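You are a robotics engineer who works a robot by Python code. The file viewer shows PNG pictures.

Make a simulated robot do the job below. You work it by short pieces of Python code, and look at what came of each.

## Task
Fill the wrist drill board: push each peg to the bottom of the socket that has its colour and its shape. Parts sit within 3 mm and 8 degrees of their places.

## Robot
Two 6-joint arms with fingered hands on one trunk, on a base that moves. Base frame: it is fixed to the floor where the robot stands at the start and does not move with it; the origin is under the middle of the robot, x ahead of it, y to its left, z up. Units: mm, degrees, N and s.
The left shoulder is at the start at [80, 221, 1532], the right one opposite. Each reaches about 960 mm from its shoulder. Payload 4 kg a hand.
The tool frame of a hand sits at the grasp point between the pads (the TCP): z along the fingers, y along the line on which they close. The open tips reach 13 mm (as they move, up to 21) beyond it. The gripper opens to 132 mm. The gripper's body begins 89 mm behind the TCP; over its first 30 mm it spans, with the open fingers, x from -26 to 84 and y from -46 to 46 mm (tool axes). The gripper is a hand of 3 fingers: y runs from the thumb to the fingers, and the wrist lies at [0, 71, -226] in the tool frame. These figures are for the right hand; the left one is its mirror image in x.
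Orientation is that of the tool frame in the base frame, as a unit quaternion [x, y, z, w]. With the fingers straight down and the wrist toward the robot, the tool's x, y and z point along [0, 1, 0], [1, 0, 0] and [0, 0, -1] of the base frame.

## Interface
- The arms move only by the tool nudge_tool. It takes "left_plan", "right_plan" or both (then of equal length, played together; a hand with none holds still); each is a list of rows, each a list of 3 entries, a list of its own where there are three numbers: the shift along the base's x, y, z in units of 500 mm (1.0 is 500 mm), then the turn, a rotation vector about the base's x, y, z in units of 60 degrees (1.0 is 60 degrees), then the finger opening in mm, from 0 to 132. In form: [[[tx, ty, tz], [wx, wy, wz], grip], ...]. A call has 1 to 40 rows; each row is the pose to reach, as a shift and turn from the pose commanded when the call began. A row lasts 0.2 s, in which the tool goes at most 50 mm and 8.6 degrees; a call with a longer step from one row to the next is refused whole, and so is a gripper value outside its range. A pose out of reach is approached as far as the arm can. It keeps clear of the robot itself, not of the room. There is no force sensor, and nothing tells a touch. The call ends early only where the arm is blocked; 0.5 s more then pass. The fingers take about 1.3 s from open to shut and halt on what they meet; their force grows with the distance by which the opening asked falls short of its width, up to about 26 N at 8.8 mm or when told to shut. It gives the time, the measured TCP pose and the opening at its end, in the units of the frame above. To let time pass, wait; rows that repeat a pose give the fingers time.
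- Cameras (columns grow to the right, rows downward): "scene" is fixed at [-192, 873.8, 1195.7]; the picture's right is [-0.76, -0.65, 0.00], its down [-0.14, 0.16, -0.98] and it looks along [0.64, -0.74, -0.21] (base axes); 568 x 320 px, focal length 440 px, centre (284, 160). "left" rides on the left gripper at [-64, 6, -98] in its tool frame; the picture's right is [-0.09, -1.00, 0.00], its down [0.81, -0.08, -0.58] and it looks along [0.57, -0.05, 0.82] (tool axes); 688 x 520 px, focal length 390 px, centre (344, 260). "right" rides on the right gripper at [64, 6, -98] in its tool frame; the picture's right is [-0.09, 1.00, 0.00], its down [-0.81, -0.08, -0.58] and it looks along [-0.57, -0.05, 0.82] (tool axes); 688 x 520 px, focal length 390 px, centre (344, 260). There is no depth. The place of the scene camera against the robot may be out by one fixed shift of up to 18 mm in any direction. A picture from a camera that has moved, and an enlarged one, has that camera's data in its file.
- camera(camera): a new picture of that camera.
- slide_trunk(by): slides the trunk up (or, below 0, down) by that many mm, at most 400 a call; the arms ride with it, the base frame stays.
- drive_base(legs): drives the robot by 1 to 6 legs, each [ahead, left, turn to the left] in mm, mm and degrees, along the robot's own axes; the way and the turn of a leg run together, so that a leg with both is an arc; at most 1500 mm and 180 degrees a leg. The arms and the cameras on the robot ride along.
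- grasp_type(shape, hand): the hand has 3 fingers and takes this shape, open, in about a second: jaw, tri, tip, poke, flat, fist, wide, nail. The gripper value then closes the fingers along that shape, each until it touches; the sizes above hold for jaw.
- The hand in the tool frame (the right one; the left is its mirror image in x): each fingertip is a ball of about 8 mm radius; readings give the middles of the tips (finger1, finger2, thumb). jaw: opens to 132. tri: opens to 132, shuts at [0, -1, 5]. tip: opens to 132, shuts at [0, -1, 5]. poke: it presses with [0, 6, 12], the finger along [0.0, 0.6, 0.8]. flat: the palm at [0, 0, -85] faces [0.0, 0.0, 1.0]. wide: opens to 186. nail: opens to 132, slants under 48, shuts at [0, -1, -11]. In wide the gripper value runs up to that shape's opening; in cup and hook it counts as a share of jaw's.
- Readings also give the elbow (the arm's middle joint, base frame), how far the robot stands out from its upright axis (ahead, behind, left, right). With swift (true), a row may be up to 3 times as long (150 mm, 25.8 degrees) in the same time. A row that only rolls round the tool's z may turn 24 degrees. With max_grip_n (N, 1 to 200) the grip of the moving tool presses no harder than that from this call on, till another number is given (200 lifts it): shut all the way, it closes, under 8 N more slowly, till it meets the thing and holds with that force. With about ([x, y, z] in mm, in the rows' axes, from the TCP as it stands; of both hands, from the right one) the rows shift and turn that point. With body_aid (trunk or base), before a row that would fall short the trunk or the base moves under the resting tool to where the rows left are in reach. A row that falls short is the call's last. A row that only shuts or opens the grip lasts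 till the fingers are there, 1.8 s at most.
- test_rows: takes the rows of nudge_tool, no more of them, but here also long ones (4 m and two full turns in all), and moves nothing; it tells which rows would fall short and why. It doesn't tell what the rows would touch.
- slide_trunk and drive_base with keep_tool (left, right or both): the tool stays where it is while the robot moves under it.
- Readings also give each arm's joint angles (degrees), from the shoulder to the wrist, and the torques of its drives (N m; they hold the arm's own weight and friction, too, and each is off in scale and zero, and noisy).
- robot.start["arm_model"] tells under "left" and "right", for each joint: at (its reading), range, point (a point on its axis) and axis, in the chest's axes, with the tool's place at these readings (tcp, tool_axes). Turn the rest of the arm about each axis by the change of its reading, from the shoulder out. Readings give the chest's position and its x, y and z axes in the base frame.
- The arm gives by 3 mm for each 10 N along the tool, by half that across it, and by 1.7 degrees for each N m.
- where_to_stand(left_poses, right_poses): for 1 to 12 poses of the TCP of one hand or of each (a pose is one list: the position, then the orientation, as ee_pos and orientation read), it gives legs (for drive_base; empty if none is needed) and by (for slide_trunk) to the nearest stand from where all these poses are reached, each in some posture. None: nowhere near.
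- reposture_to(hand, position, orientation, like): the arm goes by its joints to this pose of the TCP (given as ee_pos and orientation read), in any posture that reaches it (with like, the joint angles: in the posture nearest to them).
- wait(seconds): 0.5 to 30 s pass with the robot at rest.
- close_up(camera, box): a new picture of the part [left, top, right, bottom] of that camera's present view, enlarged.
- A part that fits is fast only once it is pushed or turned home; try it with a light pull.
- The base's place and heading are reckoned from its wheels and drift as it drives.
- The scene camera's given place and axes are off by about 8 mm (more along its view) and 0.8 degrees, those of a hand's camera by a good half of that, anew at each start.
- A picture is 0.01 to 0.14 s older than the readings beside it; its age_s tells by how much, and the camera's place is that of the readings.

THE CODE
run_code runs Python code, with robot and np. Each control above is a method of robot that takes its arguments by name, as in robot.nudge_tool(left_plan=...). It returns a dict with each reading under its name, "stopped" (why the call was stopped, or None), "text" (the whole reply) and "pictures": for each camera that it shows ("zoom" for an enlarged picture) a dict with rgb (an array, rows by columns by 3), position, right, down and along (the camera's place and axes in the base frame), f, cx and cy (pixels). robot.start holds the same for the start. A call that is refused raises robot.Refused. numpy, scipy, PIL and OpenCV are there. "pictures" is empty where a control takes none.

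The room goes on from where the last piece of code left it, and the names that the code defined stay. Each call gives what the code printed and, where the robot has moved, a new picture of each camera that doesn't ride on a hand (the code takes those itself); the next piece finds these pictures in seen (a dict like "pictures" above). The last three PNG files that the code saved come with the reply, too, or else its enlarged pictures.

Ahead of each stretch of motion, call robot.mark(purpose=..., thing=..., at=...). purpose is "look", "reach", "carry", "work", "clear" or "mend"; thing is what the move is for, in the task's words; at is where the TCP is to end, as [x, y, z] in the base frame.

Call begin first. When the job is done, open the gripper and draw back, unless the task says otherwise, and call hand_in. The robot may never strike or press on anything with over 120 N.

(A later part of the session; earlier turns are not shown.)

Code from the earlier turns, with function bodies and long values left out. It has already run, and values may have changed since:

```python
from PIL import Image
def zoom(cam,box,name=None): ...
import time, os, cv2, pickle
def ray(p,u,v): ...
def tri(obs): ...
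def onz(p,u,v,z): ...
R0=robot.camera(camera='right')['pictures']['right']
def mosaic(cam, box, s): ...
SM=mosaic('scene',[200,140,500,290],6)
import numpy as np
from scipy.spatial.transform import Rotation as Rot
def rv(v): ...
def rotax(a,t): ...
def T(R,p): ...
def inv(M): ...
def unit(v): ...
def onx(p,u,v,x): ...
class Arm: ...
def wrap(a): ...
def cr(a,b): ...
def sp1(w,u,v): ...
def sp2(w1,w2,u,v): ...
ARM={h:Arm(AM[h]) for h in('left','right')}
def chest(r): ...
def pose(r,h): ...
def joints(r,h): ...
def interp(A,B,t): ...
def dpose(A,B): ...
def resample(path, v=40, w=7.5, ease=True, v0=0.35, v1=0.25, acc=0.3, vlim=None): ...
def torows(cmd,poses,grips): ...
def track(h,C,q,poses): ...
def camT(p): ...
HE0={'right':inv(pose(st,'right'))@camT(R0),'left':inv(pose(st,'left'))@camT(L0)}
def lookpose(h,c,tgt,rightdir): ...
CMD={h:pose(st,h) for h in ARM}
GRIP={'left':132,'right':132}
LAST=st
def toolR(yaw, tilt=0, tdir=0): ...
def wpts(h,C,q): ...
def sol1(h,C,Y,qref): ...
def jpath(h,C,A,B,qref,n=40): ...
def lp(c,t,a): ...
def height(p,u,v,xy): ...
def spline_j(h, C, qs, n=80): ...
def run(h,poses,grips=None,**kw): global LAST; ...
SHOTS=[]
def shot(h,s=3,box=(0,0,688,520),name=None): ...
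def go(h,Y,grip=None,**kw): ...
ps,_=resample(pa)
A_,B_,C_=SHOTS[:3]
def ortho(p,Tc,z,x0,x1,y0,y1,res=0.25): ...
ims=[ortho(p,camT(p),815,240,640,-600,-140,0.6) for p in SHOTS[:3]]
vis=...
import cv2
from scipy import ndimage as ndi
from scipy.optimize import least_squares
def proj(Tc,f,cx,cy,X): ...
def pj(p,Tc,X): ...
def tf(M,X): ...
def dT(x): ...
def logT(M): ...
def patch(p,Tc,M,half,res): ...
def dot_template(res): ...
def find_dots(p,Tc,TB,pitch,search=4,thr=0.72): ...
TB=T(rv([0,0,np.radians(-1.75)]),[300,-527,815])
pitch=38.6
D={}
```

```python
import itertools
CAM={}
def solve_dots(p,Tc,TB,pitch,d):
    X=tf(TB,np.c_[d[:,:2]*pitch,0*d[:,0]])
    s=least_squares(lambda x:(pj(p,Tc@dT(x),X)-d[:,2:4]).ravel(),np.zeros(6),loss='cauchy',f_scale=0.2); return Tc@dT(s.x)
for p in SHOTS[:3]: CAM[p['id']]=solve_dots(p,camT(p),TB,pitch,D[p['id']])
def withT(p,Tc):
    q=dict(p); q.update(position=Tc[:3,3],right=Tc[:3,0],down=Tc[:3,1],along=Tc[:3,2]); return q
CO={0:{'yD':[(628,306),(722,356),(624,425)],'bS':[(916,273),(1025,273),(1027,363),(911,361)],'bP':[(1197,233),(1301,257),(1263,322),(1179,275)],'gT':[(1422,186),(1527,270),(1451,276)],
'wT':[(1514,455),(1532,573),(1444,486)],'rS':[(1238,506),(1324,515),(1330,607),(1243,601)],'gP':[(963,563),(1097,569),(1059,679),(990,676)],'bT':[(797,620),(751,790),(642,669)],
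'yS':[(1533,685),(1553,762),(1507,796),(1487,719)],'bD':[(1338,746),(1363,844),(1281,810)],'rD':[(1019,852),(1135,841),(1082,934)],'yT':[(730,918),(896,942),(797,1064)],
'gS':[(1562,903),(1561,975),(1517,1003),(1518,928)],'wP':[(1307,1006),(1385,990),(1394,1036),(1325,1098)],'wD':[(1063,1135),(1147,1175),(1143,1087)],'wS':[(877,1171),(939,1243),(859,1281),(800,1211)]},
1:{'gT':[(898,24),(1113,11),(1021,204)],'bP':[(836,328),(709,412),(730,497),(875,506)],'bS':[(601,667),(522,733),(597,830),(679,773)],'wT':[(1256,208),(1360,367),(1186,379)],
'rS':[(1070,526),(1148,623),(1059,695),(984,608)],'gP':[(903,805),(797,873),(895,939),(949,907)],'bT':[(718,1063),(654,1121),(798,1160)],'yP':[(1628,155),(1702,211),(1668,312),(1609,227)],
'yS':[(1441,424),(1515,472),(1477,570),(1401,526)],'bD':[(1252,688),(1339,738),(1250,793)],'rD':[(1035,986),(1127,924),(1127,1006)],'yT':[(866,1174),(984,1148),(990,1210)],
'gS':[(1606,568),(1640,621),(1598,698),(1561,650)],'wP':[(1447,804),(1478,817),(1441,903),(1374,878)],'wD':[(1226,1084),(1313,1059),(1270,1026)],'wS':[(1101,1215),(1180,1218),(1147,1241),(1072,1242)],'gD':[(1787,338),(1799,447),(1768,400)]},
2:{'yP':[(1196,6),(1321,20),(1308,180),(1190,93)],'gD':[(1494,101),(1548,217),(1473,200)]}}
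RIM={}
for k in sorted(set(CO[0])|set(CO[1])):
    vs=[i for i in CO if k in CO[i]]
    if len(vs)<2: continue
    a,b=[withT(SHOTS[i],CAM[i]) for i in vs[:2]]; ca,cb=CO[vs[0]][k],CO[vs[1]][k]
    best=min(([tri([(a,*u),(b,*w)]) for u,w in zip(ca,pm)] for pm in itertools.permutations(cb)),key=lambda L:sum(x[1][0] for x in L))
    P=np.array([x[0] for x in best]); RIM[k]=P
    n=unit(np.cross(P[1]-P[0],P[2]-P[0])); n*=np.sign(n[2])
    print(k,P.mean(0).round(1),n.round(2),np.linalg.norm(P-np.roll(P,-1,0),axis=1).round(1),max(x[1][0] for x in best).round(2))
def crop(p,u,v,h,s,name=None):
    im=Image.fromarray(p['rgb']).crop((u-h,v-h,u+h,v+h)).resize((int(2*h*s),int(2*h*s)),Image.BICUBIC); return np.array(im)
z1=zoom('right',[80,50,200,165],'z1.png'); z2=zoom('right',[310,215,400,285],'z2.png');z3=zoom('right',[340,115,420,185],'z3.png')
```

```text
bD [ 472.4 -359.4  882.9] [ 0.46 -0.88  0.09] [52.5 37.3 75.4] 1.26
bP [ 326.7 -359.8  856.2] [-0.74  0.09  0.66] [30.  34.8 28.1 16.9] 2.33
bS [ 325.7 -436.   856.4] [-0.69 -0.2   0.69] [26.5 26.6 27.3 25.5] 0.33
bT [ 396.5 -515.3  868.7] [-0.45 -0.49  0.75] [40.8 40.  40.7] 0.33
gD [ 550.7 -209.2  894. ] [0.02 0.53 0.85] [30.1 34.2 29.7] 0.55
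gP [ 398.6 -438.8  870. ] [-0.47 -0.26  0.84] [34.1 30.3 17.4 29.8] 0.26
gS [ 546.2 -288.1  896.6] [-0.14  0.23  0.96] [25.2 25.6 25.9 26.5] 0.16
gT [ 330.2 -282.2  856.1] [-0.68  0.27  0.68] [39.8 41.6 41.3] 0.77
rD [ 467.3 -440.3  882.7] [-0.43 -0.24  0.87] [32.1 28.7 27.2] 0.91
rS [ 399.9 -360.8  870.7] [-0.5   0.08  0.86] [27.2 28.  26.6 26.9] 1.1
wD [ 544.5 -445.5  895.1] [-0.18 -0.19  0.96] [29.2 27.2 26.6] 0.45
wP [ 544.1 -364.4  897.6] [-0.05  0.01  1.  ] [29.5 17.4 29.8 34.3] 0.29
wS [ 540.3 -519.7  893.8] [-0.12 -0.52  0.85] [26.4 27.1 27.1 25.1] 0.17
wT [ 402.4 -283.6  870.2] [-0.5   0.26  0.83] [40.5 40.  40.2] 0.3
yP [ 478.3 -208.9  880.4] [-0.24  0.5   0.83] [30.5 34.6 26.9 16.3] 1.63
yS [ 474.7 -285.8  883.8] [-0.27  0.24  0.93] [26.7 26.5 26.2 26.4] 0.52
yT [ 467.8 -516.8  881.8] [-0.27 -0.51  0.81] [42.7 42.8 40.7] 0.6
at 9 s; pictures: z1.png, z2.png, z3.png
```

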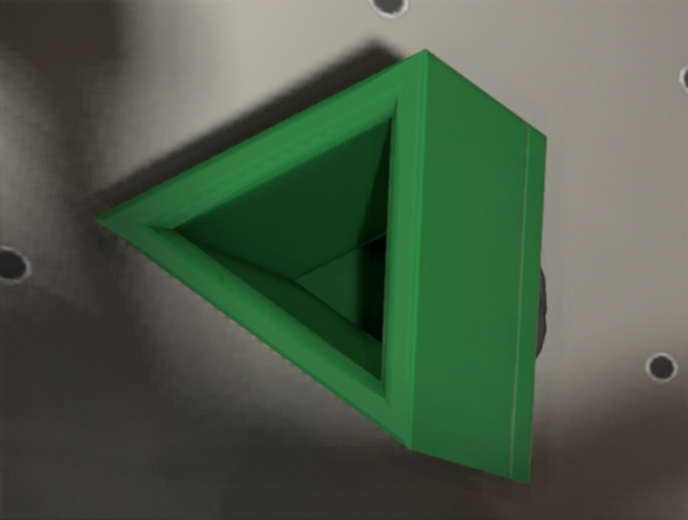

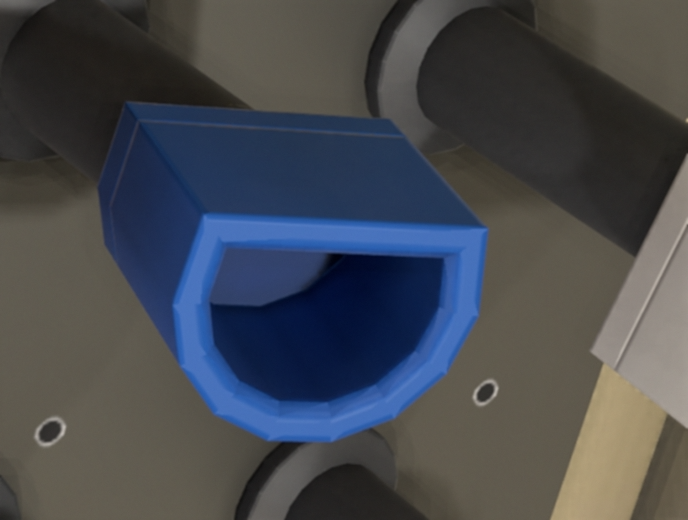

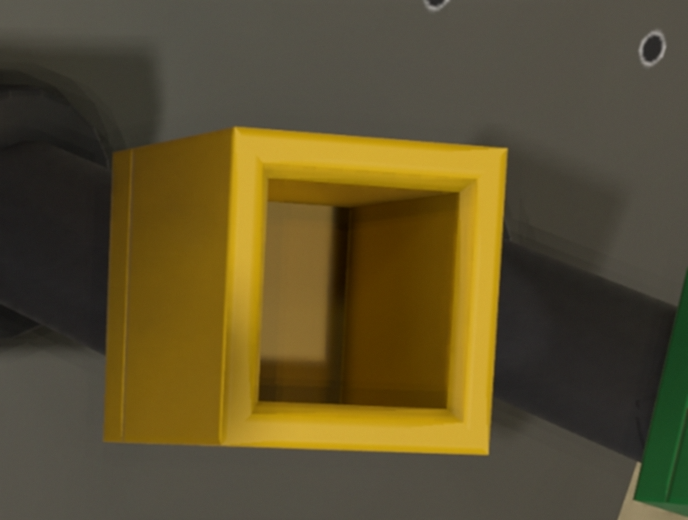

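```python
fit=r'''
def poly_shape(kind,a):
    # convex CCW polygon; the flat / long base faces -y
    if kind=='S': h=a[0]; return np.array([[-h,-h],[h,-h],[h,h],[-h,h]])
    if kind=='T': r=a[0]; return np.array([[-r*3**.5,-r],[r*3**.5,-r],[0,2*r]])
    if kind=='P': return np.array([[-a[0],-a[2]],[a[0],-a[2]],[a[1],a[2]],[-a[1],a[2]]])
    if kind=='D':
        R=np.array(a[2:]).reshape(-1,2); R=np.vstack([[a[0],-a[1]],R]); return np.vstack([R[:1]*[-1,1],R,(R[1:]*[-1,1])[::-1]])
def offset(P,d):
    E=np.roll(P,-1,0)-P; N=np.c_[E[:,1],-E[:,0]]/np.linalg.norm(E,axis=1)[:,None]; c=(N*P).sum(1)+d
    return np.array([np.linalg.solve([N[i-1],N[i]],[c[i-1],c[i]]) for i in range(len(P))])
def planes(P):
    E=np.roll(P,-1,0)-P; N=np.c_[E[:,1],-E[:,0]]/np.linalg.norm(E,axis=1)[:,None]; return N,(N*P).sum(1)
def verts(P,z1,z0): return np.vstack([np.c_[P,np.full(len(P),z1)],np.c_[P,np.full(len(P),z0)]])
def sil_edges(P,z1,z0,c,all_=False):
    # c camera in the local frame; index pairs into verts
    N,d=planes(P); fr=N@c[:2]>d; n=len(P); top=c[2]>z1; bot=c[2]<z0; E=[]
    for i in range(n):
        j=(i+1)%n
        if fr[i]!=top or (all_ and top): E.append((i,j))
        if fr[i]!=bot: E.append((n+i,n+j))
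        if fr[i]!=fr[i-1] or (all_ and fr[i]): E.append((i,n+i))
    return E
def hit_prism(c,X,M,P,z1,z0,pad=0):
    # does the segment c->X pass through the prism (before X)?
    Mi=inv(M); a=tf(Mi,c); B=tf(Mi,X)-a; N,d=planes(P)
    N3=np.vstack([np.c_[N,0*d],[0,0,1],[0,0,-1]]); d3=np.r_[d,z1,-z0]+pad
    num=d3-N3@a; den=B@N3.T
    with np.errstate(all='ignore'): t=num/den
    t0=np.where(den<0,t,-np.inf).max(1); t1=np.where(den>0,t,np.inf).min(1)
    return (t0<t1)&(t0<1)&(t1>0)
def prep(p):
    if 'g' not in p: p['g']=cv2.GaussianBlur(p['rgb'],(0,0),0.7)
    return p['g']
def samp(img,U):
    return cv2.remap(img,(U[...,0]-0.5).astype(np.float32),(U[...,1]-0.5).astype(np.float32),cv2.INTER_LINEAR,borderMode=cv2.BORDER_REPLICATE).astype(np.float32)
def iscol(c,k):
    r,g,b=c[...,0]+1,c[...,1]+1,c[...,2]+1
    if k=='r': return (r>1.7*g)&(r>1.9*b)&(r>30)
    if k=='g': return (g>1.35*r)&(g>1.15*b)&(g>22)
    if k=='b': return (b>1.6*r)&(b>1.2*g)&(b>28)
    if k=='y': return (r>2.6*b)&(g>1.9*b)&(g>0.58*r)&(r>50)
    if k=='w': return (np.maximum(r,g)<1.22*b)&(b<1.05*r)&(r>85)
def edge_search(p,u,nrm,rng,col=None,minc=10):
    # nrm points outward. returns offset (px) and validity
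    img=prep(p); H,W=img.shape[:2]; st=0.5; pad=5*max(1,p['f']/1170)
    s=np.arange(-rng-pad,rng+pad+1e-6,st); tg=np.c_[-nrm[:,1],nrm[:,0]]
    pr=sum(samp(img,u[:,None]+s[None,:,None]*nrm[:,None]+k*tg[:,None]) for k in(-2,-1,0,1,2))/5
    pr=ndi.gaussian_filter1d(pr,1.2,axis=1); g=np.linalg.norm(np.gradient(pr,axis=1),axis=2)/st
    m=int(round((pad-1)/st)); sc=g.copy()
    if col is not None:
        ic=iscol(pr,col); ok=np.roll(ic,m,1)
        if col!='w': ok&=~np.roll(ic,-m,1)
        sc=sc*ok
    pk=(g>=np.roll(g,1,1))&(g>=np.roll(g,-1,1))
    sc=sc*pk*(np.abs(s)<=rng)*np.exp(-0.5*(s/(rng*0.9))**2)
    k=sc.argmax(1); I=np.arange(len(u)); ok=sc[I,k]>minc/5
    k=np.clip(k,1,len(s)-2); a,b,c=g[I,k-1],g[I,k],g[I,k+1]
    off=s[k]+st*np.clip(0.5*(a-c)/(a-2*b+c-1e-9),-1,1)
    ok&=(u[:,0]>rng+pad)&(u[:,0]<W-rng-pad)&(u[:,1]>rng+pad)&(u[:,1]<H-rng-pad)
    return off,ok
def measure(p,Tc,M,P,z1,z0,col,rng,occl=None,step=1.5,trim=1.0,emask=None):
    c=tf(inv(M),Tc[:3,3]); Vl=verts(P,z1,z0); E=sil_edges(P,z1,z0,c); ia=[];ib=[];tt=[]
    Vw=tf(M,Vl)
    if ((Vw-Tc[:3,3])@Tc[:3,2]).min()<25: return None
    for a,b in E:
        L=np.linalg.norm(Vl[a]-Vl[b])
        if L<2*trim+0.3: continue
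        n=max(1,int((L-2*trim)/step)); t=(trim+(np.arange(n)+.5)/n*(L-2*trim))/L; ia+=[a]*n; ib+=[b]*n; tt+=list(t)
    ia,ib,tt=np.array(ia),np.array(ib),np.array(tt)
    X=Vw[ia]*(1-tt[:,None])+Vw[ib]*tt[:,None]; U=pj(p,Tc,Vw); u=pj(p,Tc,X)
    d=U[ib]-U[ia]; ln=np.linalg.norm(d,axis=1); d/=ln[:,None]; nrm=np.c_[d[:,1],-d[:,0]]
    nrm*=np.sign(((u-U.mean(0))*nrm).sum(1))[:,None]
    off,ok=edge_search(p,u,nrm,rng,col); ok&=ln>10
    if occl is not None: ok&=~occl(Tc[:3,3],X)
    if emask is not None: ok&=emask(Vl[ia]*(1-tt[:,None])+Vl[ib]*tt[:,None])
    if p.get('mask') is not None:
        H,W=p['mask'].shape; ok&=~p['mask'][np.clip(u[:,1].astype(int),0,H-1),np.clip(u[:,0].astype(int),0,W-1)]
    if ok.sum()==0: return None
    return dict(ia=ia[ok],ib=ib[ok],pt=(u+off[:,None]*nrm)[ok],n=nrm[ok])
def eres(p,Tc,M,Vl,m):
    U=pj(p,Tc,tf(M,Vl)); a=U[m['ia']]; d=U[m['ib']]-a; d/=np.linalg.norm(d,axis=1)[:,None]; n=np.c_[d[:,1],-d[:,0]]
    n*=np.sign((n*m['n']).sum(1))[:,None]
    return ((m['pt']-a)*n).sum(1)
def draw(img,p,Tc,M,P,z1,z0,col=(255,0,255),all_=True,sc=1,th=1):
    Vw=tf(M,verts(P,z1,z0))
    if ((Vw-Tc[:3,3])@Tc[:3,2]).min()<20: return
    U=(pj(p,Tc,Vw)*sc-0.5)*16
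    for a,b in sil_edges(P,z1,z0,tf(inv(M),Tc[:3,3]),all_): cv2.line(img,tuple(U[a].astype(int).tolist()),tuple(U[b].astype(int).tolist()),col,th,cv2.LINE_AA,4)
'''
open('lib4.py','w').write(fit); exec(fit)
# D outline from the enlarged picture of the blue D socket
CO[2].update({'bD':[(1003,733),(1123,736),(1055,823)]})
a,b=withT(SHOTS[1],CAM[1]),withT(SHOTS[2],CAM[2]); a0=withT(SHOTS[0],CAM[0])
P=np.array([tri([(a,*CO[1]['bD'][i]),(b,*CO[2]['bD'][i]),(a0,*CO[0]['bD'][i])])[0] for i in range(3)]); RIM['bD']=P; print(P,np.linalg.norm(P-np.roll(P,-1,0),axis=1))
n=unit([-0.27,0.02,0.96]); zz=withT(z2,CAM[2]); Q=[]
for u,v in [(205,213),(174,305),(180,366),(215,412),(268,438),(335,442),(400,416),(448,372),(478,314),(488,228)]:
    d=ray(zz,u,v); Q.append(zz['position']+d*((P[:2].mean(0)-zz['position'])@n)/(d@n))
Q=np.array(Q); ex=unit(Q[0]-Q[-1]); ey=np.cross(n,ex); o=(Q[0]+Q[-1])/2; print(np.c_[(Q-o)@ex,(Q-o)@ey].round(1))
```

```text
[[ 456.18942699 -352.82378417  880.06416594]
 [ 486.32492908 -351.46617263  888.59609929]
 [ 470.41616585 -375.74770568  886.60688689]] [31.3494096  29.09705415 27.76172677]
[[ 15.4  -0. ]
 [ 16.5   9.9]
 [ 14.5  16.5]
 [  9.7  21.5]
 [  3.2  24.3]
 [ -4.3  24.6]
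 [-11.   21.4]
 [-15.1  16.2]
 [-16.8   9.6]
 [-15.4  -0. ]]
at 9 s; pictures: none, as the robot has not moved
```

```python
SH={'S':np.array([13.25]),'T':np.array([11.8]),'P':np.array([17.1,8.5,14.2]),'D':np.array([15.2,12.0,16.4,-2.3,14.6,4.3,10.2,9.4,3.7,12.3])}
HS=29.0
NAMES=[['rT','gT','bP','bS','yD'],['rP','wT','rS','gP','bT'],['yP','yS','bD','rD','yT'],['gD','gS','wP','wD','wS']]
def keypts(k):
    P=poly_shape(k[1],SH[k[1]])
    return P if k[1]!='D' else np.array([P[0],P[1],[0,P[:,1].max()]])
def rigid(A,B):
    a,b=A.mean(0),B.mean(0); U,_,Vt=np.linalg.svd((B-b).T@(A-a)); R=U@np.diag([1,1,np.linalg.det(U@Vt)])@Vt; return T(R,b-R@a)
SOCK={}
for k,P in RIM.items():
    K=np.c_[keypts(k),np.zeros(len(P))]; best=None
    for pm in itertools.permutations(range(len(P))):
        if k[1]=='D' and pm[2]!=2: continue
        M=rigid(K,P[list(pm)]); e=np.linalg.norm(tf(M,K)-P[list(pm)])
        if M[2,2]>0 and (best is None or e<best[0]): best=(e,M)
    SOCK[k]=best[1]
# single-view ones from corner picks with a pose prior
def pnp(k,obs,c0,n0):
    K=np.c_[keypts(k),np.zeros(len(keypts(k)))]; best=None
    z=unit(n0); x=unit(np.cross([0,1,0],z)); R0_=np.array([x,np.cross(z,x),z]).T
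    for yaw in range(0,360,15):
        M0=T(R0_@rv([0,0,np.radians(yaw)]),c0)
        def f(x):
            M=M0@dT(x); r=[x[:3]/3,x[3:5]/0.07]
            for p,Tc,uv in obs:
                U=pj(p,Tc,tf(M,K)); d=np.array(uv)[:,None]-U[None]; r.append(d[np.arange(len(uv)),np.linalg.norm(d,axis=2).argmin(1)].ravel()/3)
            return np.concatenate(r)
        s=least_squares(f,np.zeros(6))
        if best is None or s.cost<best[0]: best=(s.cost,M0@dT(s.x))
    print(k,best[0]); return best[1]
SOCK['yD']=pnp('yD',[(A_,CAM[0],CO[0]['yD'])],[324,-513,855],[-.6,-.45,.62])
# scene camera registration on triangulated rim corners
sc={'gS':[(919,120),(960,134),(925,146),(885,134)],'yS':[(1037,161),(1083,179),(1053,203),(1007,184)],'wT':[(1138,207),(1218,227),(1175,273)],'gT':[(1321,253),(1357,324),(1278,313)],'rS':[(1225,186),(1263,188),(1292,226),(1253,224)]}
Ts=camT(SM)@np.eye(4)
dots_s=[((1647,279),[275.1,-553.4,817])]
def f(x):
    r=[x[:3]/30,x[3:]/0.03]
    for k,uv in sc.items():
        U=pj(SM,Ts@dT(x),RIM[k]); U=U-U.mean(0)+np.mean(uv,0); d=np.array(uv)[:,None]-U[None]; j=np.linalg.norm(d,axis=2).argmin(1)
        r.append((np.array(uv)-pj(SM,Ts@dT(x),RIM[k][j])).ravel()/2)
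    r.append((pj(SM,Ts@dT(x),[275.1,-553.4,817])[0]-[1647,279])/2)
    return np.concatenate(r)
s=least_squares(f,np.zeros(6),loss='soft_l1'); print(s.x,np.abs(s.fun).max()); CAM['s']=Ts@dT(s.x)
SOCK['rT']=pnp('rT',[(SM,CAM['s'],[(1198,285),(1283,337),(1213,378)]),(A_,CAM[0],[(1617,170),(1697,278)])],[334,-205,855],[-.6,.5,.62])
SOCK['rP']=pnp('rP',[(SM,CAM['s'],[(1116,239),(1116,296),(1076,299),(1045,252)]),(A_,CAM[0],[(1657,414),(1705,519),(1667,467)]),(B_,CAM[1],[(1570,32),(1466,68)])],[405,-206,868],[-.43,.5,.75])
def overlay(p,Tc,name,objs):
    im=p['rgb'].copy()
    for M,P,z1,z0 in objs: draw(im,p,Tc,M,P,z1,z0)
    Image.fromarray(im).save(name)
def sockobjs(): return [(M,poly_shape(k[1],SH[k[1]]),0,-HS) for k,M in SOCK.items()]
overlay(SM,CAM['s'],'o1.png',sockobjs()); overlay(A_,CAM[0],'o2.png',sockobjs())
```

```text
yD 2.1851863111248933
[ 9.64734293e+00 -1.60203754e+00  6.59104533e+01 -1.17197839e-03
 -2.01043769e-02 -6.54162408e-03] 8.571040797715739
rT 1.814568069099718
rP 1.736791828990119
at 9 s; pictures: o1.png
```

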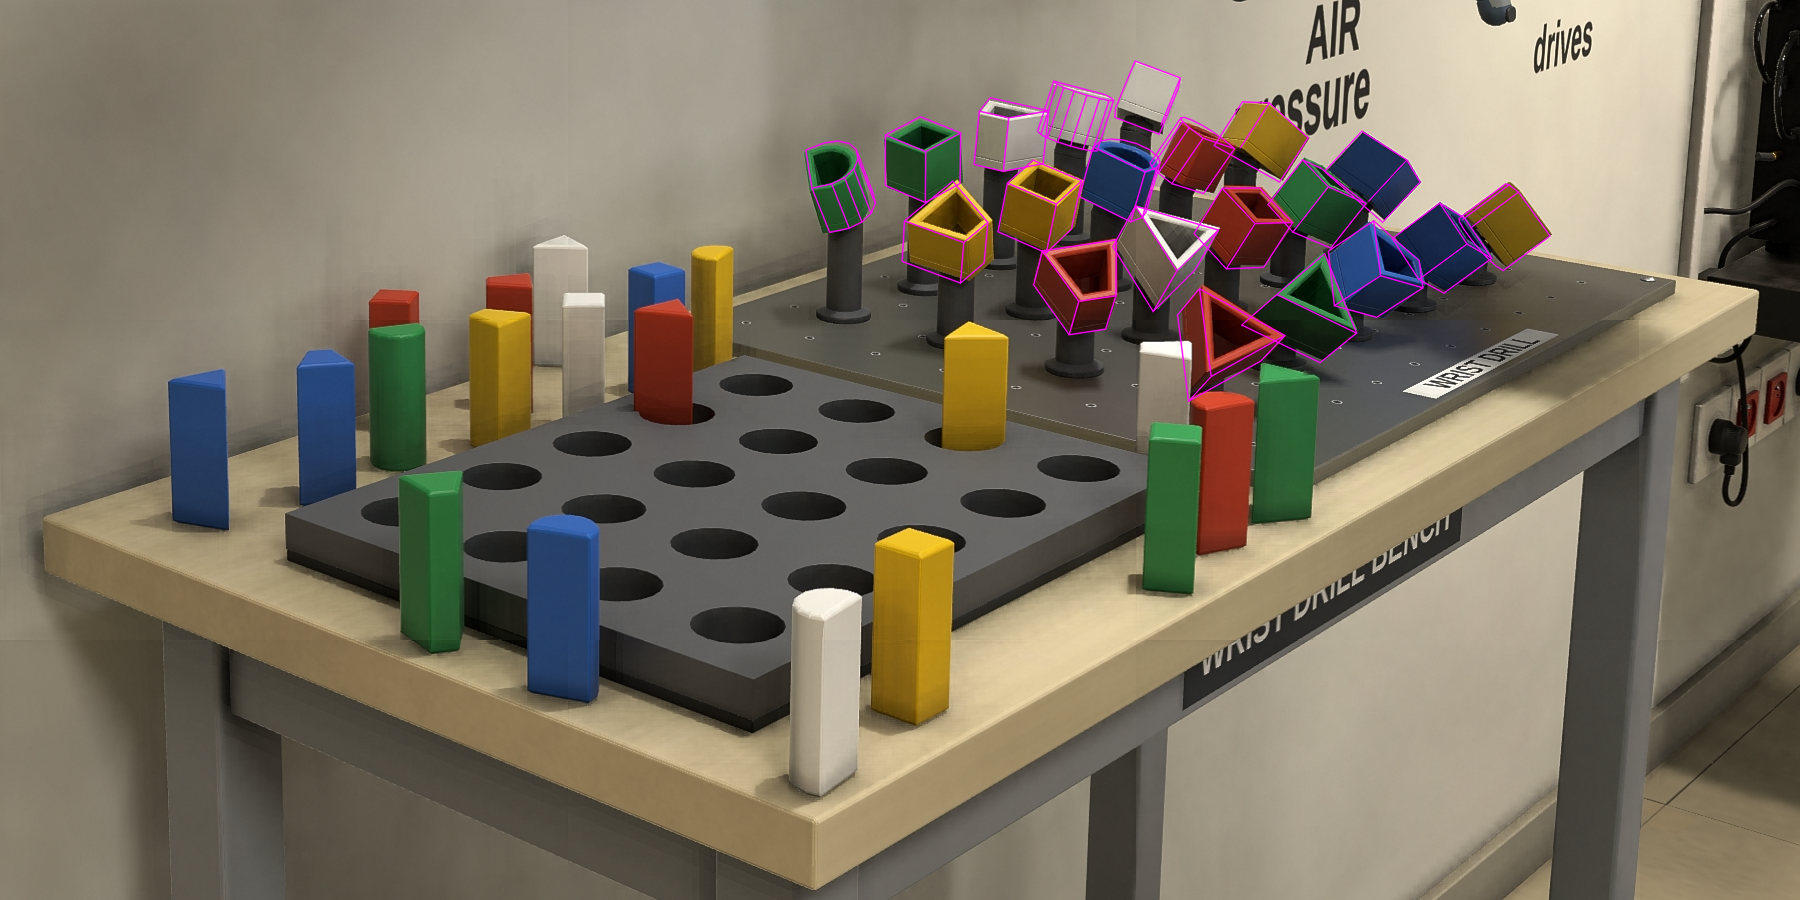

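View /workdir/runs/start0/o2.png

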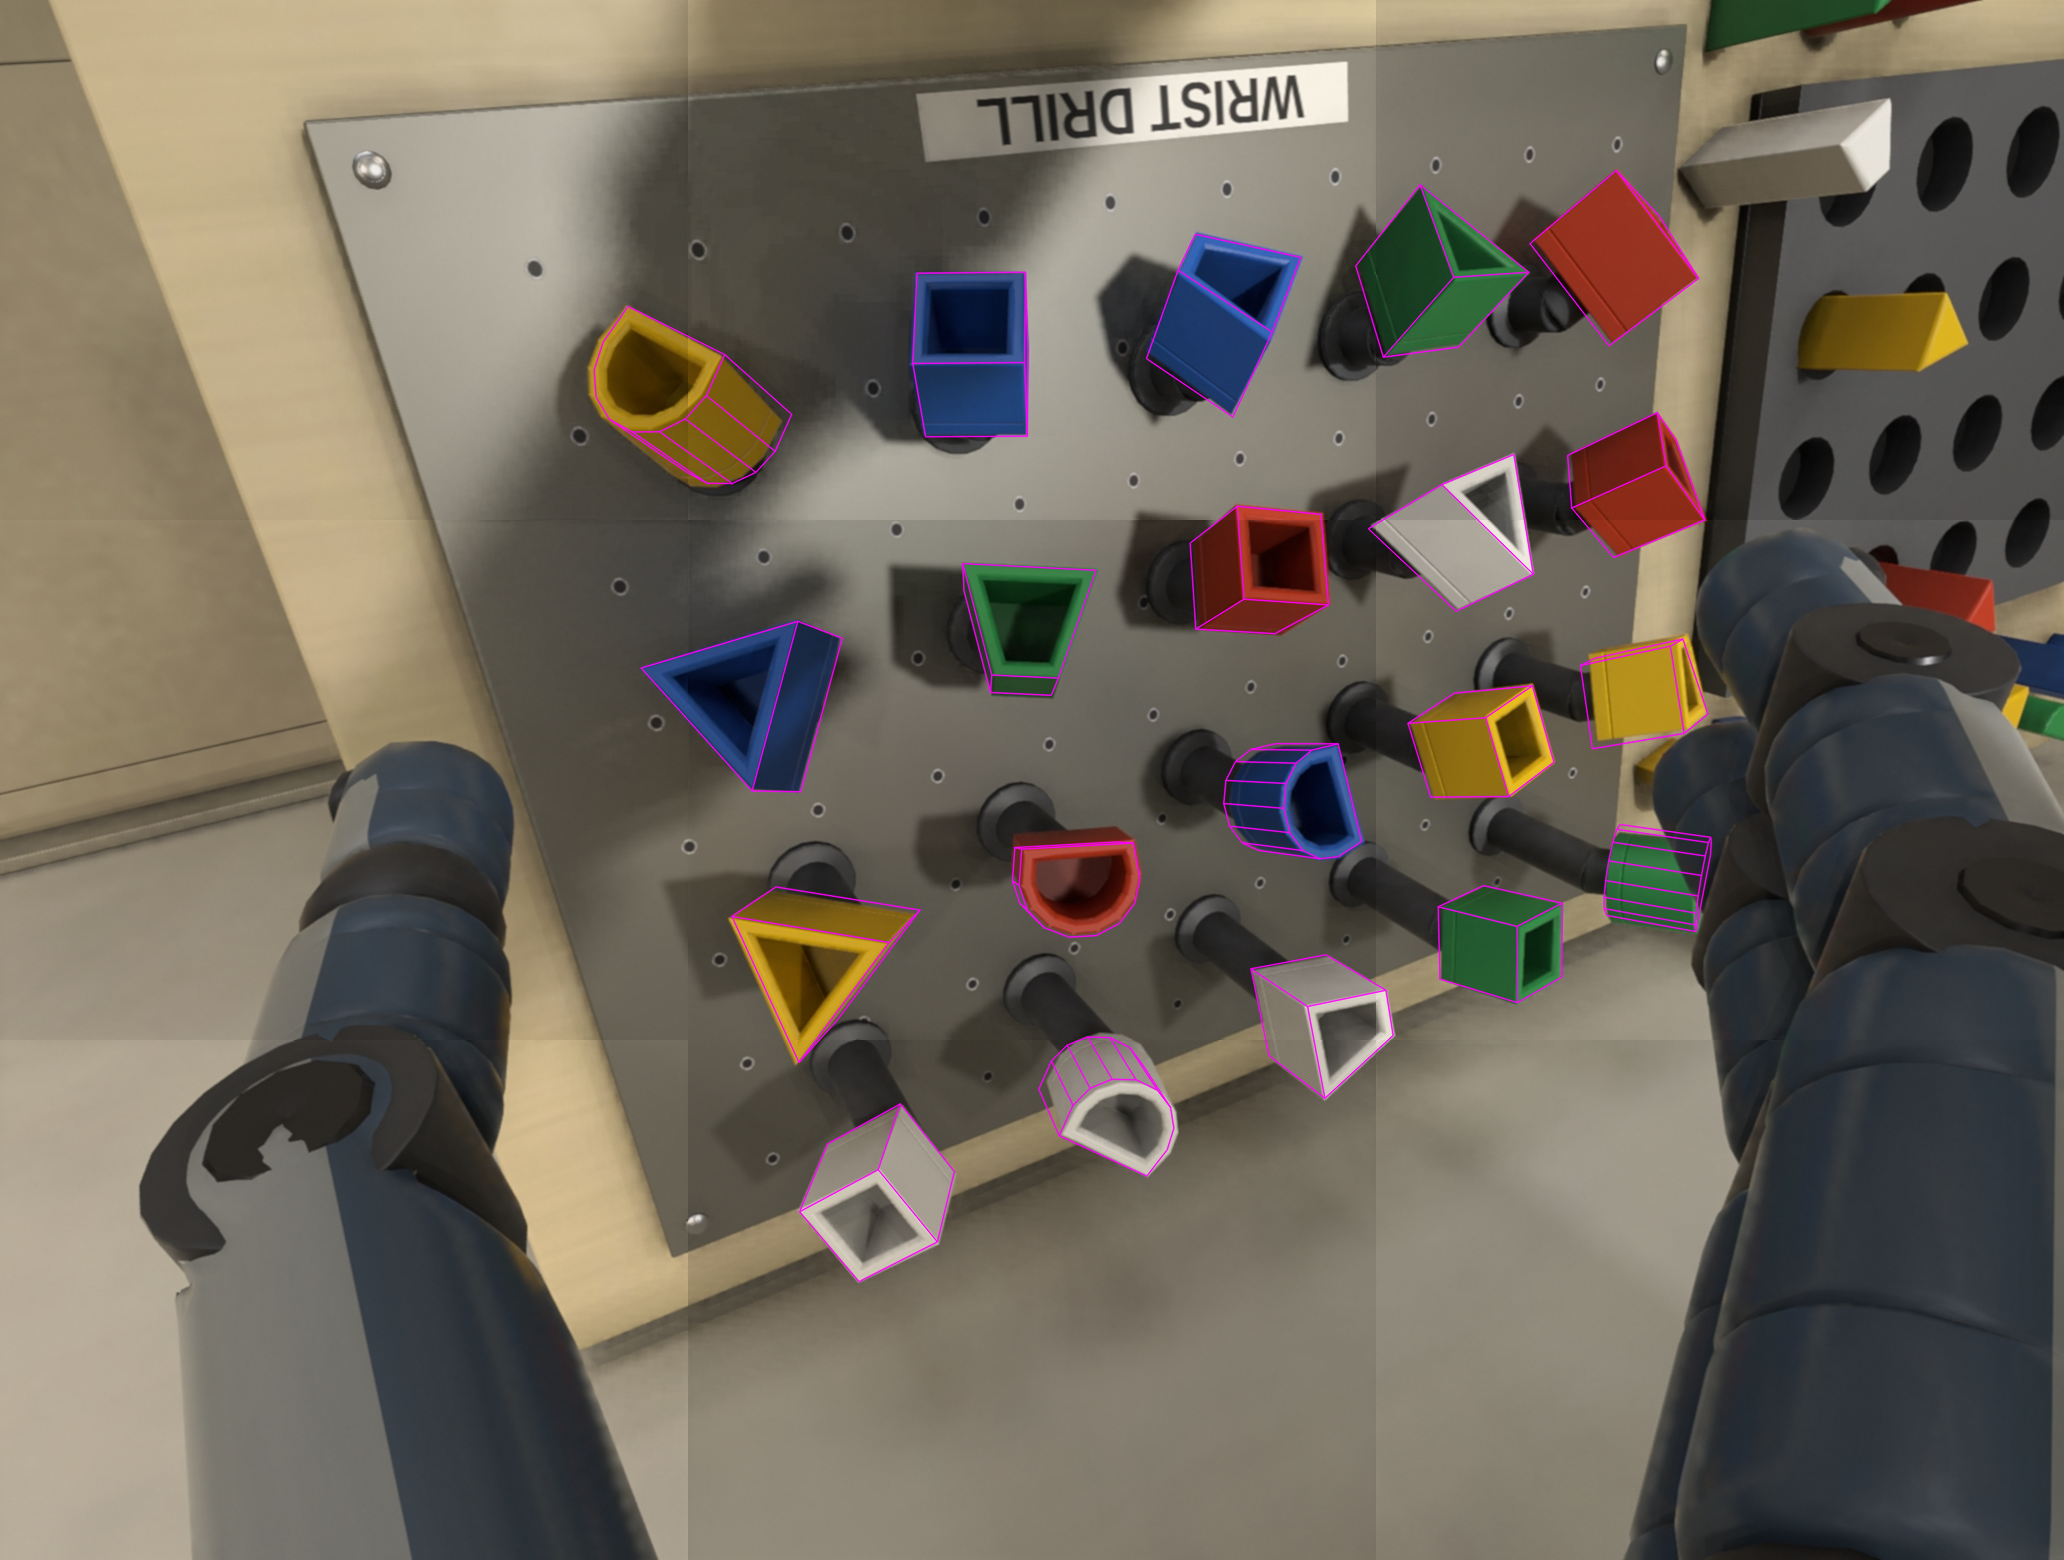

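```python
gn=r'''
def gn_solve(blocks,terms,iters=4,lam=1e-6,verbose=False):
    # blocks: name -> value (4x4 pose or vector); terms: (names, fun(values)->res, robust scale or None)
    names=list(blocks); dim={n:(6 if np.ndim(blocks[n])==2 else len(blocks[n])) for n in names}
    ofs=dict(zip(names,np.r_[0,np.cumsum([dim[n] for n in names])])); N=sum(dim.values())
    def upd(v,d): return v@dT(d) if np.ndim(v)==2 else v+d
    EP={k:[dT(np.eye(6)[i]*(1e-3 if i<3 else 1e-5)) for i in range(6)] for k in[0]}[0]
    for it in range(iters):
        Hs=np.zeros((N,N)); g=np.zeros(N); cost=0
        for ns,fun,c in terms:
            vals=[blocks[n] if isinstance(n,str) else n for n in ns]; r=fun(*vals); J=[];ix=[]
            for a,n in enumerate(ns):
                if not isinstance(n,str): continue
                for i in range(dim[n]):
                    v=list(vals)
                    if np.ndim(vals[a])==2: e=1e-3 if i<3 else 1e-5; v[a]=vals[a]@EP[i]
                    else: e=1e-4; v[a]=vals[a]+e*np.eye(dim[n])[i]
                    J.append((fun(*v)-r)/e); ix.append(ofs[n]+i)
            if not ix: continue
            J=np.array(J).T; w=np.ones(len(r)) if c is None else 1/(1+(r/c)**2)
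            Hs[np.ix_(ix,ix)]+=J.T@(J*w[:,None]); g[ix]+=J.T@(w*r); cost+=(w*r*r).sum()
        d=-np.linalg.solve(Hs+lam*np.diag(np.diag(Hs))+1e-6*np.eye(N),g)
        for n in names: blocks[n]=upd(blocks[n],d[ofs[n]:ofs[n]+dim[n]])
        if verbose: print(it,round(cost,1))
    Cv=np.linalg.inv(Hs+1e-9*np.eye(N))
    return blocks,{n:np.sqrt(np.abs(np.diag(Cv)[ofs[n]:ofs[n]+dim[n]])) for n in names}
'''
open('lib5.py','w').write(gn); exec(gn)
def openmask(s=3):
    m=np.zeros((1560,2064),np.uint8)
    cv2.fillPoly(m,[np.array([(410,728),(490,745),(525,800),(525,1150),(545,1270),(680,1560),(180,1560),(125,1190),(235,1040),(290,890),(320,770)]),np.array([(1800,515),(1890,550),(1920,595),(2040,650),(2064,780),(2064,1560),(1610,1560),(1700,1150),(1680,980),(1638,780),(1690,700),(1685,580)])],1)
    return m>0
for p in SHOTS[:3]: p['mask']=openmask()
SM['id']='s'
PEG={}; PSH={}; PL=60.0
def sock_occl(k):
    def f(c,X):
        o=np.zeros(len(X),bool)
        for j,M in SOCK.items():
            if j!=k: o|=hit_prism(c,X,M,poly_shape(j[1],SH[j[1]]),0,-HS,0.8)
        return o
    return f
def fit_sockets(views,rng,c,shape=True,freecam=('s',)):
    global HS
    blocks={k:M for k,M in SOCK.items()}; terms=[]
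    if shape: blocks.update({'sh'+k:v for k,v in SH.items()}); blocks['H']=np.array([HS])
    for p in views:
        cn=CAM[p['id']]
        if p['id'] in freecam: cn='cam%s'%p['id']; blocks[cn]=CAM[p['id']]
        for k,M in SOCK.items():
            m=measure(p,CAM[p['id']],M,poly_shape(k[1],SH[k[1]]),0,-HS,k[0],rng,sock_occl(k))
            if m is None: continue
            terms.append(([cn,k,'sh'+k[1] if shape else SH[k[1]],'H' if shape else np.array([HS])],lambda Tc,M,a,H,p=p,m=m,k=k:eres(p,Tc,M,verts(poly_shape(k[1],a),0,-H[0]),m),c))
    if shape: terms.append((['shD'],lambda a,a0=SH['D'].copy():(a-a0)*1.0,None)); terms.append((['shD'],lambda a:np.array([(a[1]-a[-1])*100]),None))
    b,sd=gn_solve(blocks,terms,4)
    for k in SOCK: SOCK[k]=b[k]
    if shape:
        for k in SH: SH[k]=b['sh'+k]
        HS=b['H'][0]
    for i in freecam: CAM[i]=b['cam%s'%i]
    R=[t[1](*[b[n] if isinstance(n,str) else n for n in t[0]]) for t in terms if t[2]]
    print(rng,'n',sum(map(len,R)),'med',np.median(np.abs(np.concatenate(R))).round(2),'H',round(HS,2))
    return sd
t=time.time()
for rng,c in((14,4),(10,2),(6,1),(3,0.6),(2,0.5)): sd=fit_sockets(SHOTS[:3]+[SM],rng,c,shape=rng<14)
print(time.time()-t,{k:v.round(2) for k,v in SH.items()}); print(logT(inv(camT(SM))@CAM['s']))
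for row in NAMES:
    for k in row:
        M=SOCK[k]; print(k,M[:3,3].round(1),M[:3,2].round(3),np.degrees(np.arccos(M[2,2])).round(1),(M[:3,3]-M[:3,2]*HS).round(1),sd[k][:3].round(2),np.degrees(sd[k][3:]).round(2))
overlay(A_,CAM[0],'o2.png',sockobjs())
```

```text
14 n 6770 med 0.69 H 29.0
10 n 6755 med 0.25 H 27.96
6 n 6621 med 0.22 H 27.92
3 n 6577 med 0.21 H 27.91
2 n 6519 med 0.2 H 27.91
6.103348731994629 {'S': array([13.47]), 'T': array([11.79]), 'P': array([17.44,  8.48, 14.43]), 'D': array([15.04, 12.28, 16.42, -2.77, 14.4 ,  4.11,  9.85,  9.4 ,  3.49,
       12.28])}
[ 1.32063058e+01  5.59436122e+00  6.51293885e+01  6.37263492e-03
 -2.27793242e-02  9.11075119e-04]
rT [ 334.5 -204.7  854.2] [-0.584  0.521  0.623] 51.5 [ 350.8 -219.2  836.9] [0.12 0.11 0.03] [0.15 0.16 0.43]
gT [ 330.6 -281.5  855.9] [-0.662  0.283  0.694] 46.1 [ 349.1 -289.4  836.5] [0.03 0.04 0.05] [0.11 0.14 0.07]
bP [ 327.2 -359.6  855.9] [-0.698  0.021  0.716] 44.3 [ 346.6 -360.2  835.9] [0.04 0.04 0.05] [0.14 0.15 0.1 ]
bS [ 325.9 -436.2  856. ] [-0.675 -0.234  0.7  ] 45.6 [ 344.7 -429.7  836.4] [0.05 0.07 0.06] [0.2  0.16 0.13]
yD [ 325.7 -513.9  854.3] [-0.621 -0.476  0.623] 51.5 [ 343.  -500.6  836.9] [0.14 0.06 0.07] [0.21 0.38 0.27]
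rP [ 405.2 -206.3  867.8] [-0.428  0.517  0.742] 42.1 [ 417.1 -220.7  847.1] [0.08 0.07 0.04] [0.17 0.19 0.14]
wT [ 402.  -283.7  870.7] [-0.491  0.276  0.826] 34.3 [ 415.7 -291.4  847.7] [0.05 0.03 0.06] [0.14 0.14 0.08]
rS [ 399.3 -361.1  871.3] [-0.51   0.017  0.86 ] 30.7 [ 413.6 -361.6  847.3] [0.04 0.04 0.06] [0.16 0.12 0.13]
gP [ 398.2 -438.7  870.9] [-0.504 -0.239  0.83 ] 33.9 [ 412.3 -432.1  847.8] [0.05 0.05 0.05] [0.14 0.16 0.12]
bT [ 396.2 -515.4  868.4] [-0.464 -0.484  0.742] 42.1 [ 409.2 -501.9  847.7] [0.06 0.04 0.04] [0.11 0.16 0.1 ]
yP [ 476.4 -208.9  881.8] [-0.249  0.511  0.822] 34.7 [ 483.4 -223.2  858.8] [0.08 0.06 0.05] [0.18 0.22 0.17]
yS [ 474.3 -285.9  884.4] [-0.285  0.271  0.919] 23.2 [ 482.2 -293.4  858.7] [0.07 0.04 0.06] [0.14 0.22 0.13]
bD [ 471.6 -364.2  885.1] [-0.309  0.008  0.951] 18.0 [ 480.2 -364.4  858.5] [0.07 0.06 0.06] [0.19 0.23 0.28]
rD [ 470.4 -440.8  884.5] [-0.304 -0.247  0.92 ] 23.0 [ 478.9 -433.9  858.9] [0.05 0.07 0.06] [0.21 0.2  0.29]
yT [ 467.9 -517.6  882. ] [-0.281 -0.494  0.823] 34.6 [ 475.7 -503.8  859.1] [0.06 0.07 0.04] [0.17 0.15 0.12]
gD [ 548.7 -211.6  894.7] [-0.051  0.508  0.86 ] 30.7 [ 550.1 -225.8  870.7] [0.07 0.1  0.05] [0.27 0.17 0.35]
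gS [ 546.7 -288.1  896.7] [-0.077  0.262  0.962] 15.8 [ 548.9 -295.4  869.9] [0.05 0.09 0.05] [0.28 0.16 0.17]
wP [ 544.1 -364.6  897.7] [-0.088  0.003  0.996] 5.0 [ 546.5 -364.7  869.9] [0.1  0.05 0.06] [0.21 0.3  0.18]
wD [ 541.2 -442.1  897. ] [-0.091 -0.251  0.964] 15.5 [ 543.8 -435.1  870.1] [0.08 0.09 0.06] [0.29 0.23 0.4 ]
wS [ 539.6 -519.8  894.6] [-0.096 -0.497  0.863] 30.4 [ 542.2 -505.9  870.6] [0.08 0.06 0.04] [0.19 0.2  0.21]
at 9 s; pictures: none, as the robot has not moved
```

```python
sm=withT(SM,CAM['s']); a0=withT(A_,CAM[0]); b0=withT(B_,CAM[1])
print(tri([(sm,1166,346),(a0,1871,150)]),tri([(sm,712,250),(b0,1893,128)]),tri([(sm,562,241),(b0,2003,172)]),tri([(sm,975,331),(a0,1944,336)]))
print('table',tri([(sm,1757,288),(withT(R0,camT(R0)),30,184)]), tri([(a0,597,1347),(b0,1015,1238)]))
tops={'bT':(200,375),'bP':(325,357),'gD':(397,329),'rS':(394,294),'yP':(500,315),'rP':(509,278),'wT':(562,241),'wS':(583,297),'bS':(656,267),'yD':(712,250),'rT':(665,306),'yT':(975,331),'gP':(432,479),'bD':(562,523),'wD':(826,598),'yS':(914,540),'gS':(1175,428),'rD':(1223,398),'gT':(1285,373),'wP':(1166,346)}
bots={'bT':(202,522),'bP':(327,497),'gD':(398,462),'gP':(433,643),'bD':(562,692),'wD':(823,778),'yS':(911,710),'gS':(1168,586),'rD':(1222,546),'gT':(1282,515)}
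for k,uv in tops.items():
    X=onz(sm,*uv,866); print(k,X.round(), height(sm,*bots[k],X[:2]) if k in bots else '')
for uv in[(44,519),(818,822),(1757,288)]: print(onz(sm,*uv,807))
print(onz(a0,597,1347,807),onz(b0,1015,1238,807),onz(b0,1805,200,807))
```

```text
(array([ 324.64081408, -127.64721275,  866.54613187]), [np.float64(0.5880790025100681), np.float64(0.58807900251018)]) (array([ 557.1191958 , -128.87263382,  867.18513437]), [np.float64(0.2983104160189941), np.float64(0.2983104160189939)]) (array([621.7526441 , -97.58041736, 866.59488619]), [np.float64(0.5132835246026628), np.float64(0.5132835246027035)]) (array([387.4490411 , -83.0894055 , 871.00355209]), [np.float64(0.13477946490651557), np.float64(0.1347794649065307)])
table (array([ 239.16903811, -614.53218285,  805.51014946]), [np.float64(1.3464277305952947), np.float64(1.3464277305954104)]) (array([ 612.57240659, -605.77774945,  813.38640575]), [np.float64(2.2053030378462455), np.float64(2.2053030378461136)])
bT [595. 154. 866.] [596. 154. 805.]
bP [575. 104. 866.] [575. 105. 807.]
gD [581.  57. 866.] [581.  57. 808.]
rS [620.  18. 866.] 
yP [562.  13. 866.] 
rP [599. -35. 866.] 
wT [ 625. -101.  866.] 
wS [554. -32. 866.] 
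bS [561. -92. 866.] 
yD [ 561. -133.  866.] 
rT [518. -44. 866.] 
yT [397. -98. 866.] 
gP [442. 182. 866.] [442. 183. 805.]
bD [380. 186. 866.] [380. 186. 806.]
wD [276. 182. 866.] [276. 182. 806.]
yS [283. 122. 866.] [282. 122. 807.]
gS [274. -37. 866.] [273. -37. 804.]
rD [277. -82. 866.] [275. -83. 807.]
gT [ 273. -127.  866.] [ 272. -128.  807.]
wP [ 326. -130.  866.] 
[641.56995776 197.45852777 807.        ]
[258.84160691 208.50089652 807.        ]
[ 237.39092983 -604.71378616  807.        ]
[ 621.22567948 -606.22278101  807.        ] [ 618.34317264 -611.79517508  807.        ] [ 631.86212253 -109.13286657  807.        ]
at 9 s; pictures: none, as the robot has not moved
```

```python
c0=withT(C_,CAM[2])
print('wall',tri([(b0,791,1466),(c0,963,1371)]))
r=robot.test_rows(right_plan=[[[0,0,0],[0,0,0],132]]); print(r['text']); 
print(tf(pose(LAST,'right'),LAST['right_fingertips']).round(1)); print(tf(ps[3],LAST['right_fingertips']).round(1)); print(tf(ps[4],LAST['right_fingertips']).round(1))
PEG0={k:onz(sm,*uv,871 if k in('rT','yT') else 866.5) for k,uv in tops.items()}
allp=np.array(list(PEG0.values())); msk=openmask()
def visible(Y,h='right'):
    o=np.ones(len(allp),bool)
    for dz in(0,-55):
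        u=proj(Y@HE0[h],1171,1032,780,allp+[0,0,dz]); ok=(u[:,0]>70)&(u[:,0]<1990)&(u[:,1]>70)&(u[:,1]<1490)
        ok[ok]&=~msk[u[ok,1].astype(int),u[ok,0].astype(int)]; o&=ok
    return o
rng_=np.random.default_rng(0); cand=[]; C=chest(LAST); qn=joints(LAST,'right')
for i in range(6000):
    Y=T(toolR(rng_.uniform(-40,40),rng_.uniform(20,70),rng_.uniform(-20,70)),[rng_.uniform(330,480),rng_.uniform(-150,200),rng_.uniform(990,1080)])
    v=visible(Y)
    if v.sum()<13: continue
    s=[x for x in ARM['right'].ik(inv(C)@Y,6) if x[4]<0 and np.degrees(x[1])>-12]
    if s: cand.append((v.sum(),Y,s[0],v))
cand.sort(key=lambda a:-a[0]); print(len(cand))
for n,Y,q,v in cand[:25]: print(n,Y[:3,3].round(),Y[:3,2].round(2),np.degrees(q).round(),(Y@HE0['right'])[:3,3].round(),[k for k,a in zip(PEG0,v) if not a])
```

```text
wall (array([ 626.88824025, -799.1304354 ,  774.0609822 ]), [np.float64(0.11840627535282056), np.float64(0.11840627535259786)])
every row is in reach
right fingertips at the last pose, as now bent (base frame): [[414.0, -256.0, 1035.0], [423.0, -279.0, 1036.0], [306.0, -315.0, 950.0]]
[[ 413.4 -259.1 1035.7]
 [ 422.8 -280.5 1036.9]
 [ 304.8 -317.4  951. ]]
[[ 414.  -256.2 1034.5]
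 [ 423.3 -277.7 1035.5]
 [ 305.1 -314.2  949.8]]
[[ 422.9 -242.2 1036.1]
 [ 429.6 -264.6 1036.6]
 [ 308.8 -284.5  949. ]]
429
20 [ 335.  138. 1060.] [ 0.54  0.16 -0.83] [ -58.    1.  117.   15. -108.   68.] [ 296.  182. 1160.] []
19 [ 349.  156. 1032.] [ 0.49  0.08 -0.87] [ -57.    4.  108.   18. -102.   77.] [ 328.  203. 1135.] ['wT']
19 [ 383.  152. 1079.] [ 0.51  0.05 -0.86] [ -53.    8.  112.   18. -104.   84.] [ 367.  197. 1185.] ['yS']
19 [ 351.  151. 1067.] [ 0.53  0.01 -0.85] [ -58.    4.  114.   14. -101.   90.] [ 336.  197. 1172.] ['bT']
19 [ 330.   77. 1039.] [ 0.51  0.32 -0.8 ] [ -47.  -12.  124.   22. -103.   51.] [ 288.  104. 1143.] ['gT']
18 [433. 196. 998.] [ 0.47 -0.16 -0.87] [-54.  22.  79.  11. -98.  83.] [ 424.  264. 1092.] ['yS', 'gT']
18 [ 366.  195. 1050.] [ 0.44 -0.01 -0.9 ] [ -58.   15.   99.   18. -108.   82.] [ 352.  251. 1150.] ['wT', 'wD']
18 [ 362.   88. 1075.] [ 0.62  0.27 -0.74] [-47. -11. 127.  22. -90.  69.] [ 328.  108. 1184.] ['yS', 'gT']
18 [ 392.   97. 1077.] [ 0.6   0.2  -0.78] [-46.  -4. 122.  20. -99.  68.] [ 359.  128. 1184.] ['wD', 'gT']
18 [ 333.  131. 1048.] [ 0.49  0.25 -0.83] [ -53.   -3.  118.   21. -104.   64.] [ 300.  164. 1153.] ['wT', 'gT']
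18 [ 374.  168. 1022.] [ 0.72 -0.25 -0.65] [ -68.   12.   92.   -9. -101.   88.] [ 334.  248. 1095.] ['bT', 'wD']
18 [ 464.  143. 1075.] [ 0.56 -0.14 -0.82] [ -49.   17.   99.    9. -105.   83.] [ 448.  204. 1172.] ['wD', 'yS']
18 [ 389.  176. 1057.] [ 0.57  0.03 -0.82] [ -57.   10.  104.   11. -103.   78.] [ 360.  227. 1157.] ['yS', 'gT']
18 [ 346.  156. 1073.] [ 0.7  -0.09 -0.71] [ -67.    5.  112.   -3. -100.   91.] [ 309.  215. 1165.] ['bT', 'yS']
18 [ 340.  147. 1050.] [ 0.75  0.05 -0.66] [-67.  -3. 114.  -2. -90.  84.] [ 290.  195. 1142.] ['yS', 'gT']
18 [ 433.  127. 1053.] [ 0.54 -0.14 -0.83] [ -51.   13.  101.    9. -106.   82.] [ 418.  192. 1147.] ['bT', 'wD']
18 [ 363.  120. 1062.] [ 0.53  0.03 -0.85] [ -54.    2.  116.   15. -105.   80.] [ 342.  169. 1164.] ['bT', 'yS']
18 [ 349.  158. 1030.] [ 0.51  0.18 -0.84] [ -56.    3.  109.   17. -104.   65.] [ 313.  200. 1131.] ['yS', 'gT']
18 [ 409.  181. 1044.] [ 0.59 -0.19 -0.79] [ -59.   18.   91.    3. -106.   83.] [ 384.  254. 1130.] ['wD', 'yS']
17 [ 387.  120. 1071.] [ 0.55  0.15 -0.82] [-48.  -1. 119.  21. -96.  79.] [ 367.  150. 1180.] ['wT', 'yS', 'gT']
17 [ 477.   84. 1048.] [ 0.41 -0.05 -0.91] [ -37.   12.  101.   23. -106.   80.] [ 481.  132. 1152.] ['bT', 'bD', 'wD']
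17 [ 421.  120. 1034.] [ 0.42 -0.13 -0.9 ] [ -48.   12.  100.   17. -108.   84.] [ 419.  182. 1132.] ['bT', 'bP', 'wD']
17 [ 389.   92. 1061.] [ 0.51  0.06 -0.86] [ -46.   -0.  118.   21. -101.   82.] [ 378.  131. 1169.] ['bT', 'wD', 'yS']
17 [ 336.  121. 1062.] [ 0.7   0.02 -0.71] [ -65.   -1.  117.   -1. -105.   73.] [ 284.  178. 1147.] ['bT', 'wD', 'gS']
17 [ 331.  144. 1030.] [ 0.8   0.04 -0.6 ] [-71.  -7. 113.  -8. -76.  95.] [ 279.  185. 1124.] ['yS', 'rD', 'gT']
at 9 s; pictures: scene
```

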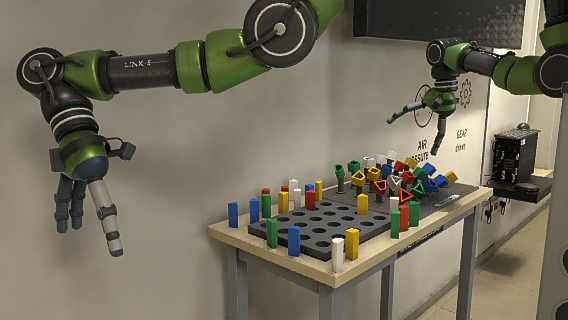

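```python
CMD['right']=ps[3].copy()
VE=cand[0][1]
c2=[]; far=np.array([k in('rS','rP','wT','wS','bS','yD','yP','gD','rT','yT','wP') for k in PEG0])
for i in range(8000):
    Y=T(toolR(rng_.uniform(-40,40),rng_.uniform(20,70),rng_.uniform(-20,70)),[rng_.uniform(400,500),rng_.uniform(-150,-30),rng_.uniform(990,1060)])
    v=visible(Y)
    if (v&far).sum()<7: continue
    s=[x for x in ARM['right'].ik(inv(C)@Y,5) if x[4]<0 and np.degrees(x[1])>-14]
    if s: c2.append(((v&far).sum(),Y,s[0],v))
c2.sort(key=lambda a:-a[0]); print(len(c2))
for n,Y,q,v in c2[:8]: print(n,Y[:3,3].round(),Y[:3,2].round(2),np.degrees(q).round(),(Y@HE0['right'])[:3,3].round(),[k for k,a in zip(PEG0,v) if a])
def test(h,ps,grip=None):
    r=robot.test_rows(**{h+'_plan':torows(CMD[h],ps,[GRIP[h] if grip is None else grip]*len(ps))}); return r['text'].split('\n')[0]
pa,q=jpath('right',C,CMD['right'],c2[0][1],qn); ps1,_=resample(pa); pa,q=jpath('right',C,c2[0][1],VE,q); ps2,_=resample(pa)
print(test('right',ps1+ps2)); print([x[:3,3].round().tolist() for x in ps1+ps2])
```

```text
866
11 [ 444.  -79. 1007.] [ 0.47  0.56 -0.68] [   5.  -10.  108.   56. -107.   26.] [ 430. -102. 1119.] ['gD', 'rS', 'yP', 'rP', 'wT', 'wS', 'bS', 'yD', 'rT', 'yT', 'gP', 'bD', 'wP']
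11 [ 472.  -40. 1039.] [ 0.44  0.29 -0.85] [ -12.   -2.  113.   41. -109.   49.] [ 464.  -25. 1153.] ['gD', 'rS', 'yP', 'rP', 'wT', 'wS', 'bS', 'yD', 'rT', 'yT', 'wP']
11 [ 437.  -60. 1039.] [ 0.54  0.44 -0.72] [  -3.  -14.  119.   52. -101.   38.] [ 418.  -71. 1152.] ['bP', 'gD', 'rS', 'yP', 'rP', 'wT', 'wS', 'bS', 'yD', 'rT', 'yT', 'gP', 'bD', 'wP']
11 [ 474.  -30. 1054.] [ 0.49  0.18 -0.85] [ -18.   -1.  117.   33. -109.   55.] [ 4.610e+02 -1.000e+00  1.166e+03] ['gD', 'rS', 'yP', 'rP', 'wT', 'wS', 'bS', 'yD', 'rT', 'yT', 'wP']
11 [ 440.  -79. 1044.] [ 0.53  0.47 -0.7 ] [   1.  -12.  119.   49. -108.   29.] [ 414.  -86. 1157.] ['gD', 'rS', 'yP', 'rP', 'wT', 'wS', 'bS', 'yD', 'rT', 'yT', 'wP']
11 [ 414.  -49. 1036.] [ 0.51  0.38 -0.77] [ -13.  -13.  123.   33. -110.   27.] [ 378.  -33. 1145.] ['gD', 'rS', 'yP', 'rP', 'wT', 'wS', 'bS', 'yD', 'rT', 'yT', 'wP']
11 [ 461.  -45. 1039.] [ 0.53  0.35 -0.77] [ -10.   -8.  117.   42. -103.   41.] [ 440.  -38. 1152.] ['gD', 'rS', 'yP', 'rP', 'wT', 'wS', 'bS', 'yD', 'rT', 'yT', 'gP', 'wP']
11 [ 482.  -31. 1029.] [ 0.46  0.26 -0.85] [ -14.   -1.  111.   37. -107.   48.] [ 470.  -11. 1142.] ['gD', 'rS', 'yP', 'rP', 'wT', 'wS', 'bS', 'yD', 'rT', 'yT', 'wP']
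every row is in reach
[[370.0, -281.0, 995.0], [384.0, -265.0, 994.0], [401.0, -245.0, 993.0], [414.0, -224.0, 993.0], [425.0, -203.0, 994.0], [434.0, -182.0, 994.0], [440.0, -161.0, 996.0], [444.0, -140.0, 997.0], [446.0, -120.0, 1000.0], [446.0, -101.0, 1003.0], [445.0, -87.0, 1005.0], [444.0, -79.0, 1007.0], [441.0, -66.0, 1004.0], [435.0, -44.0, 1002.0], [426.0, -15.0, 1001.0], [414.0, 17.0, 1005.0], [398.0, 51.0, 1014.0], [380.0, 82.0, 1027.0], [360.0, 110.0, 1042.0], [344.0, 128.0, 1053.0], [335.0, 138.0, 1060.0]]
at 9 s; pictures: scene
```

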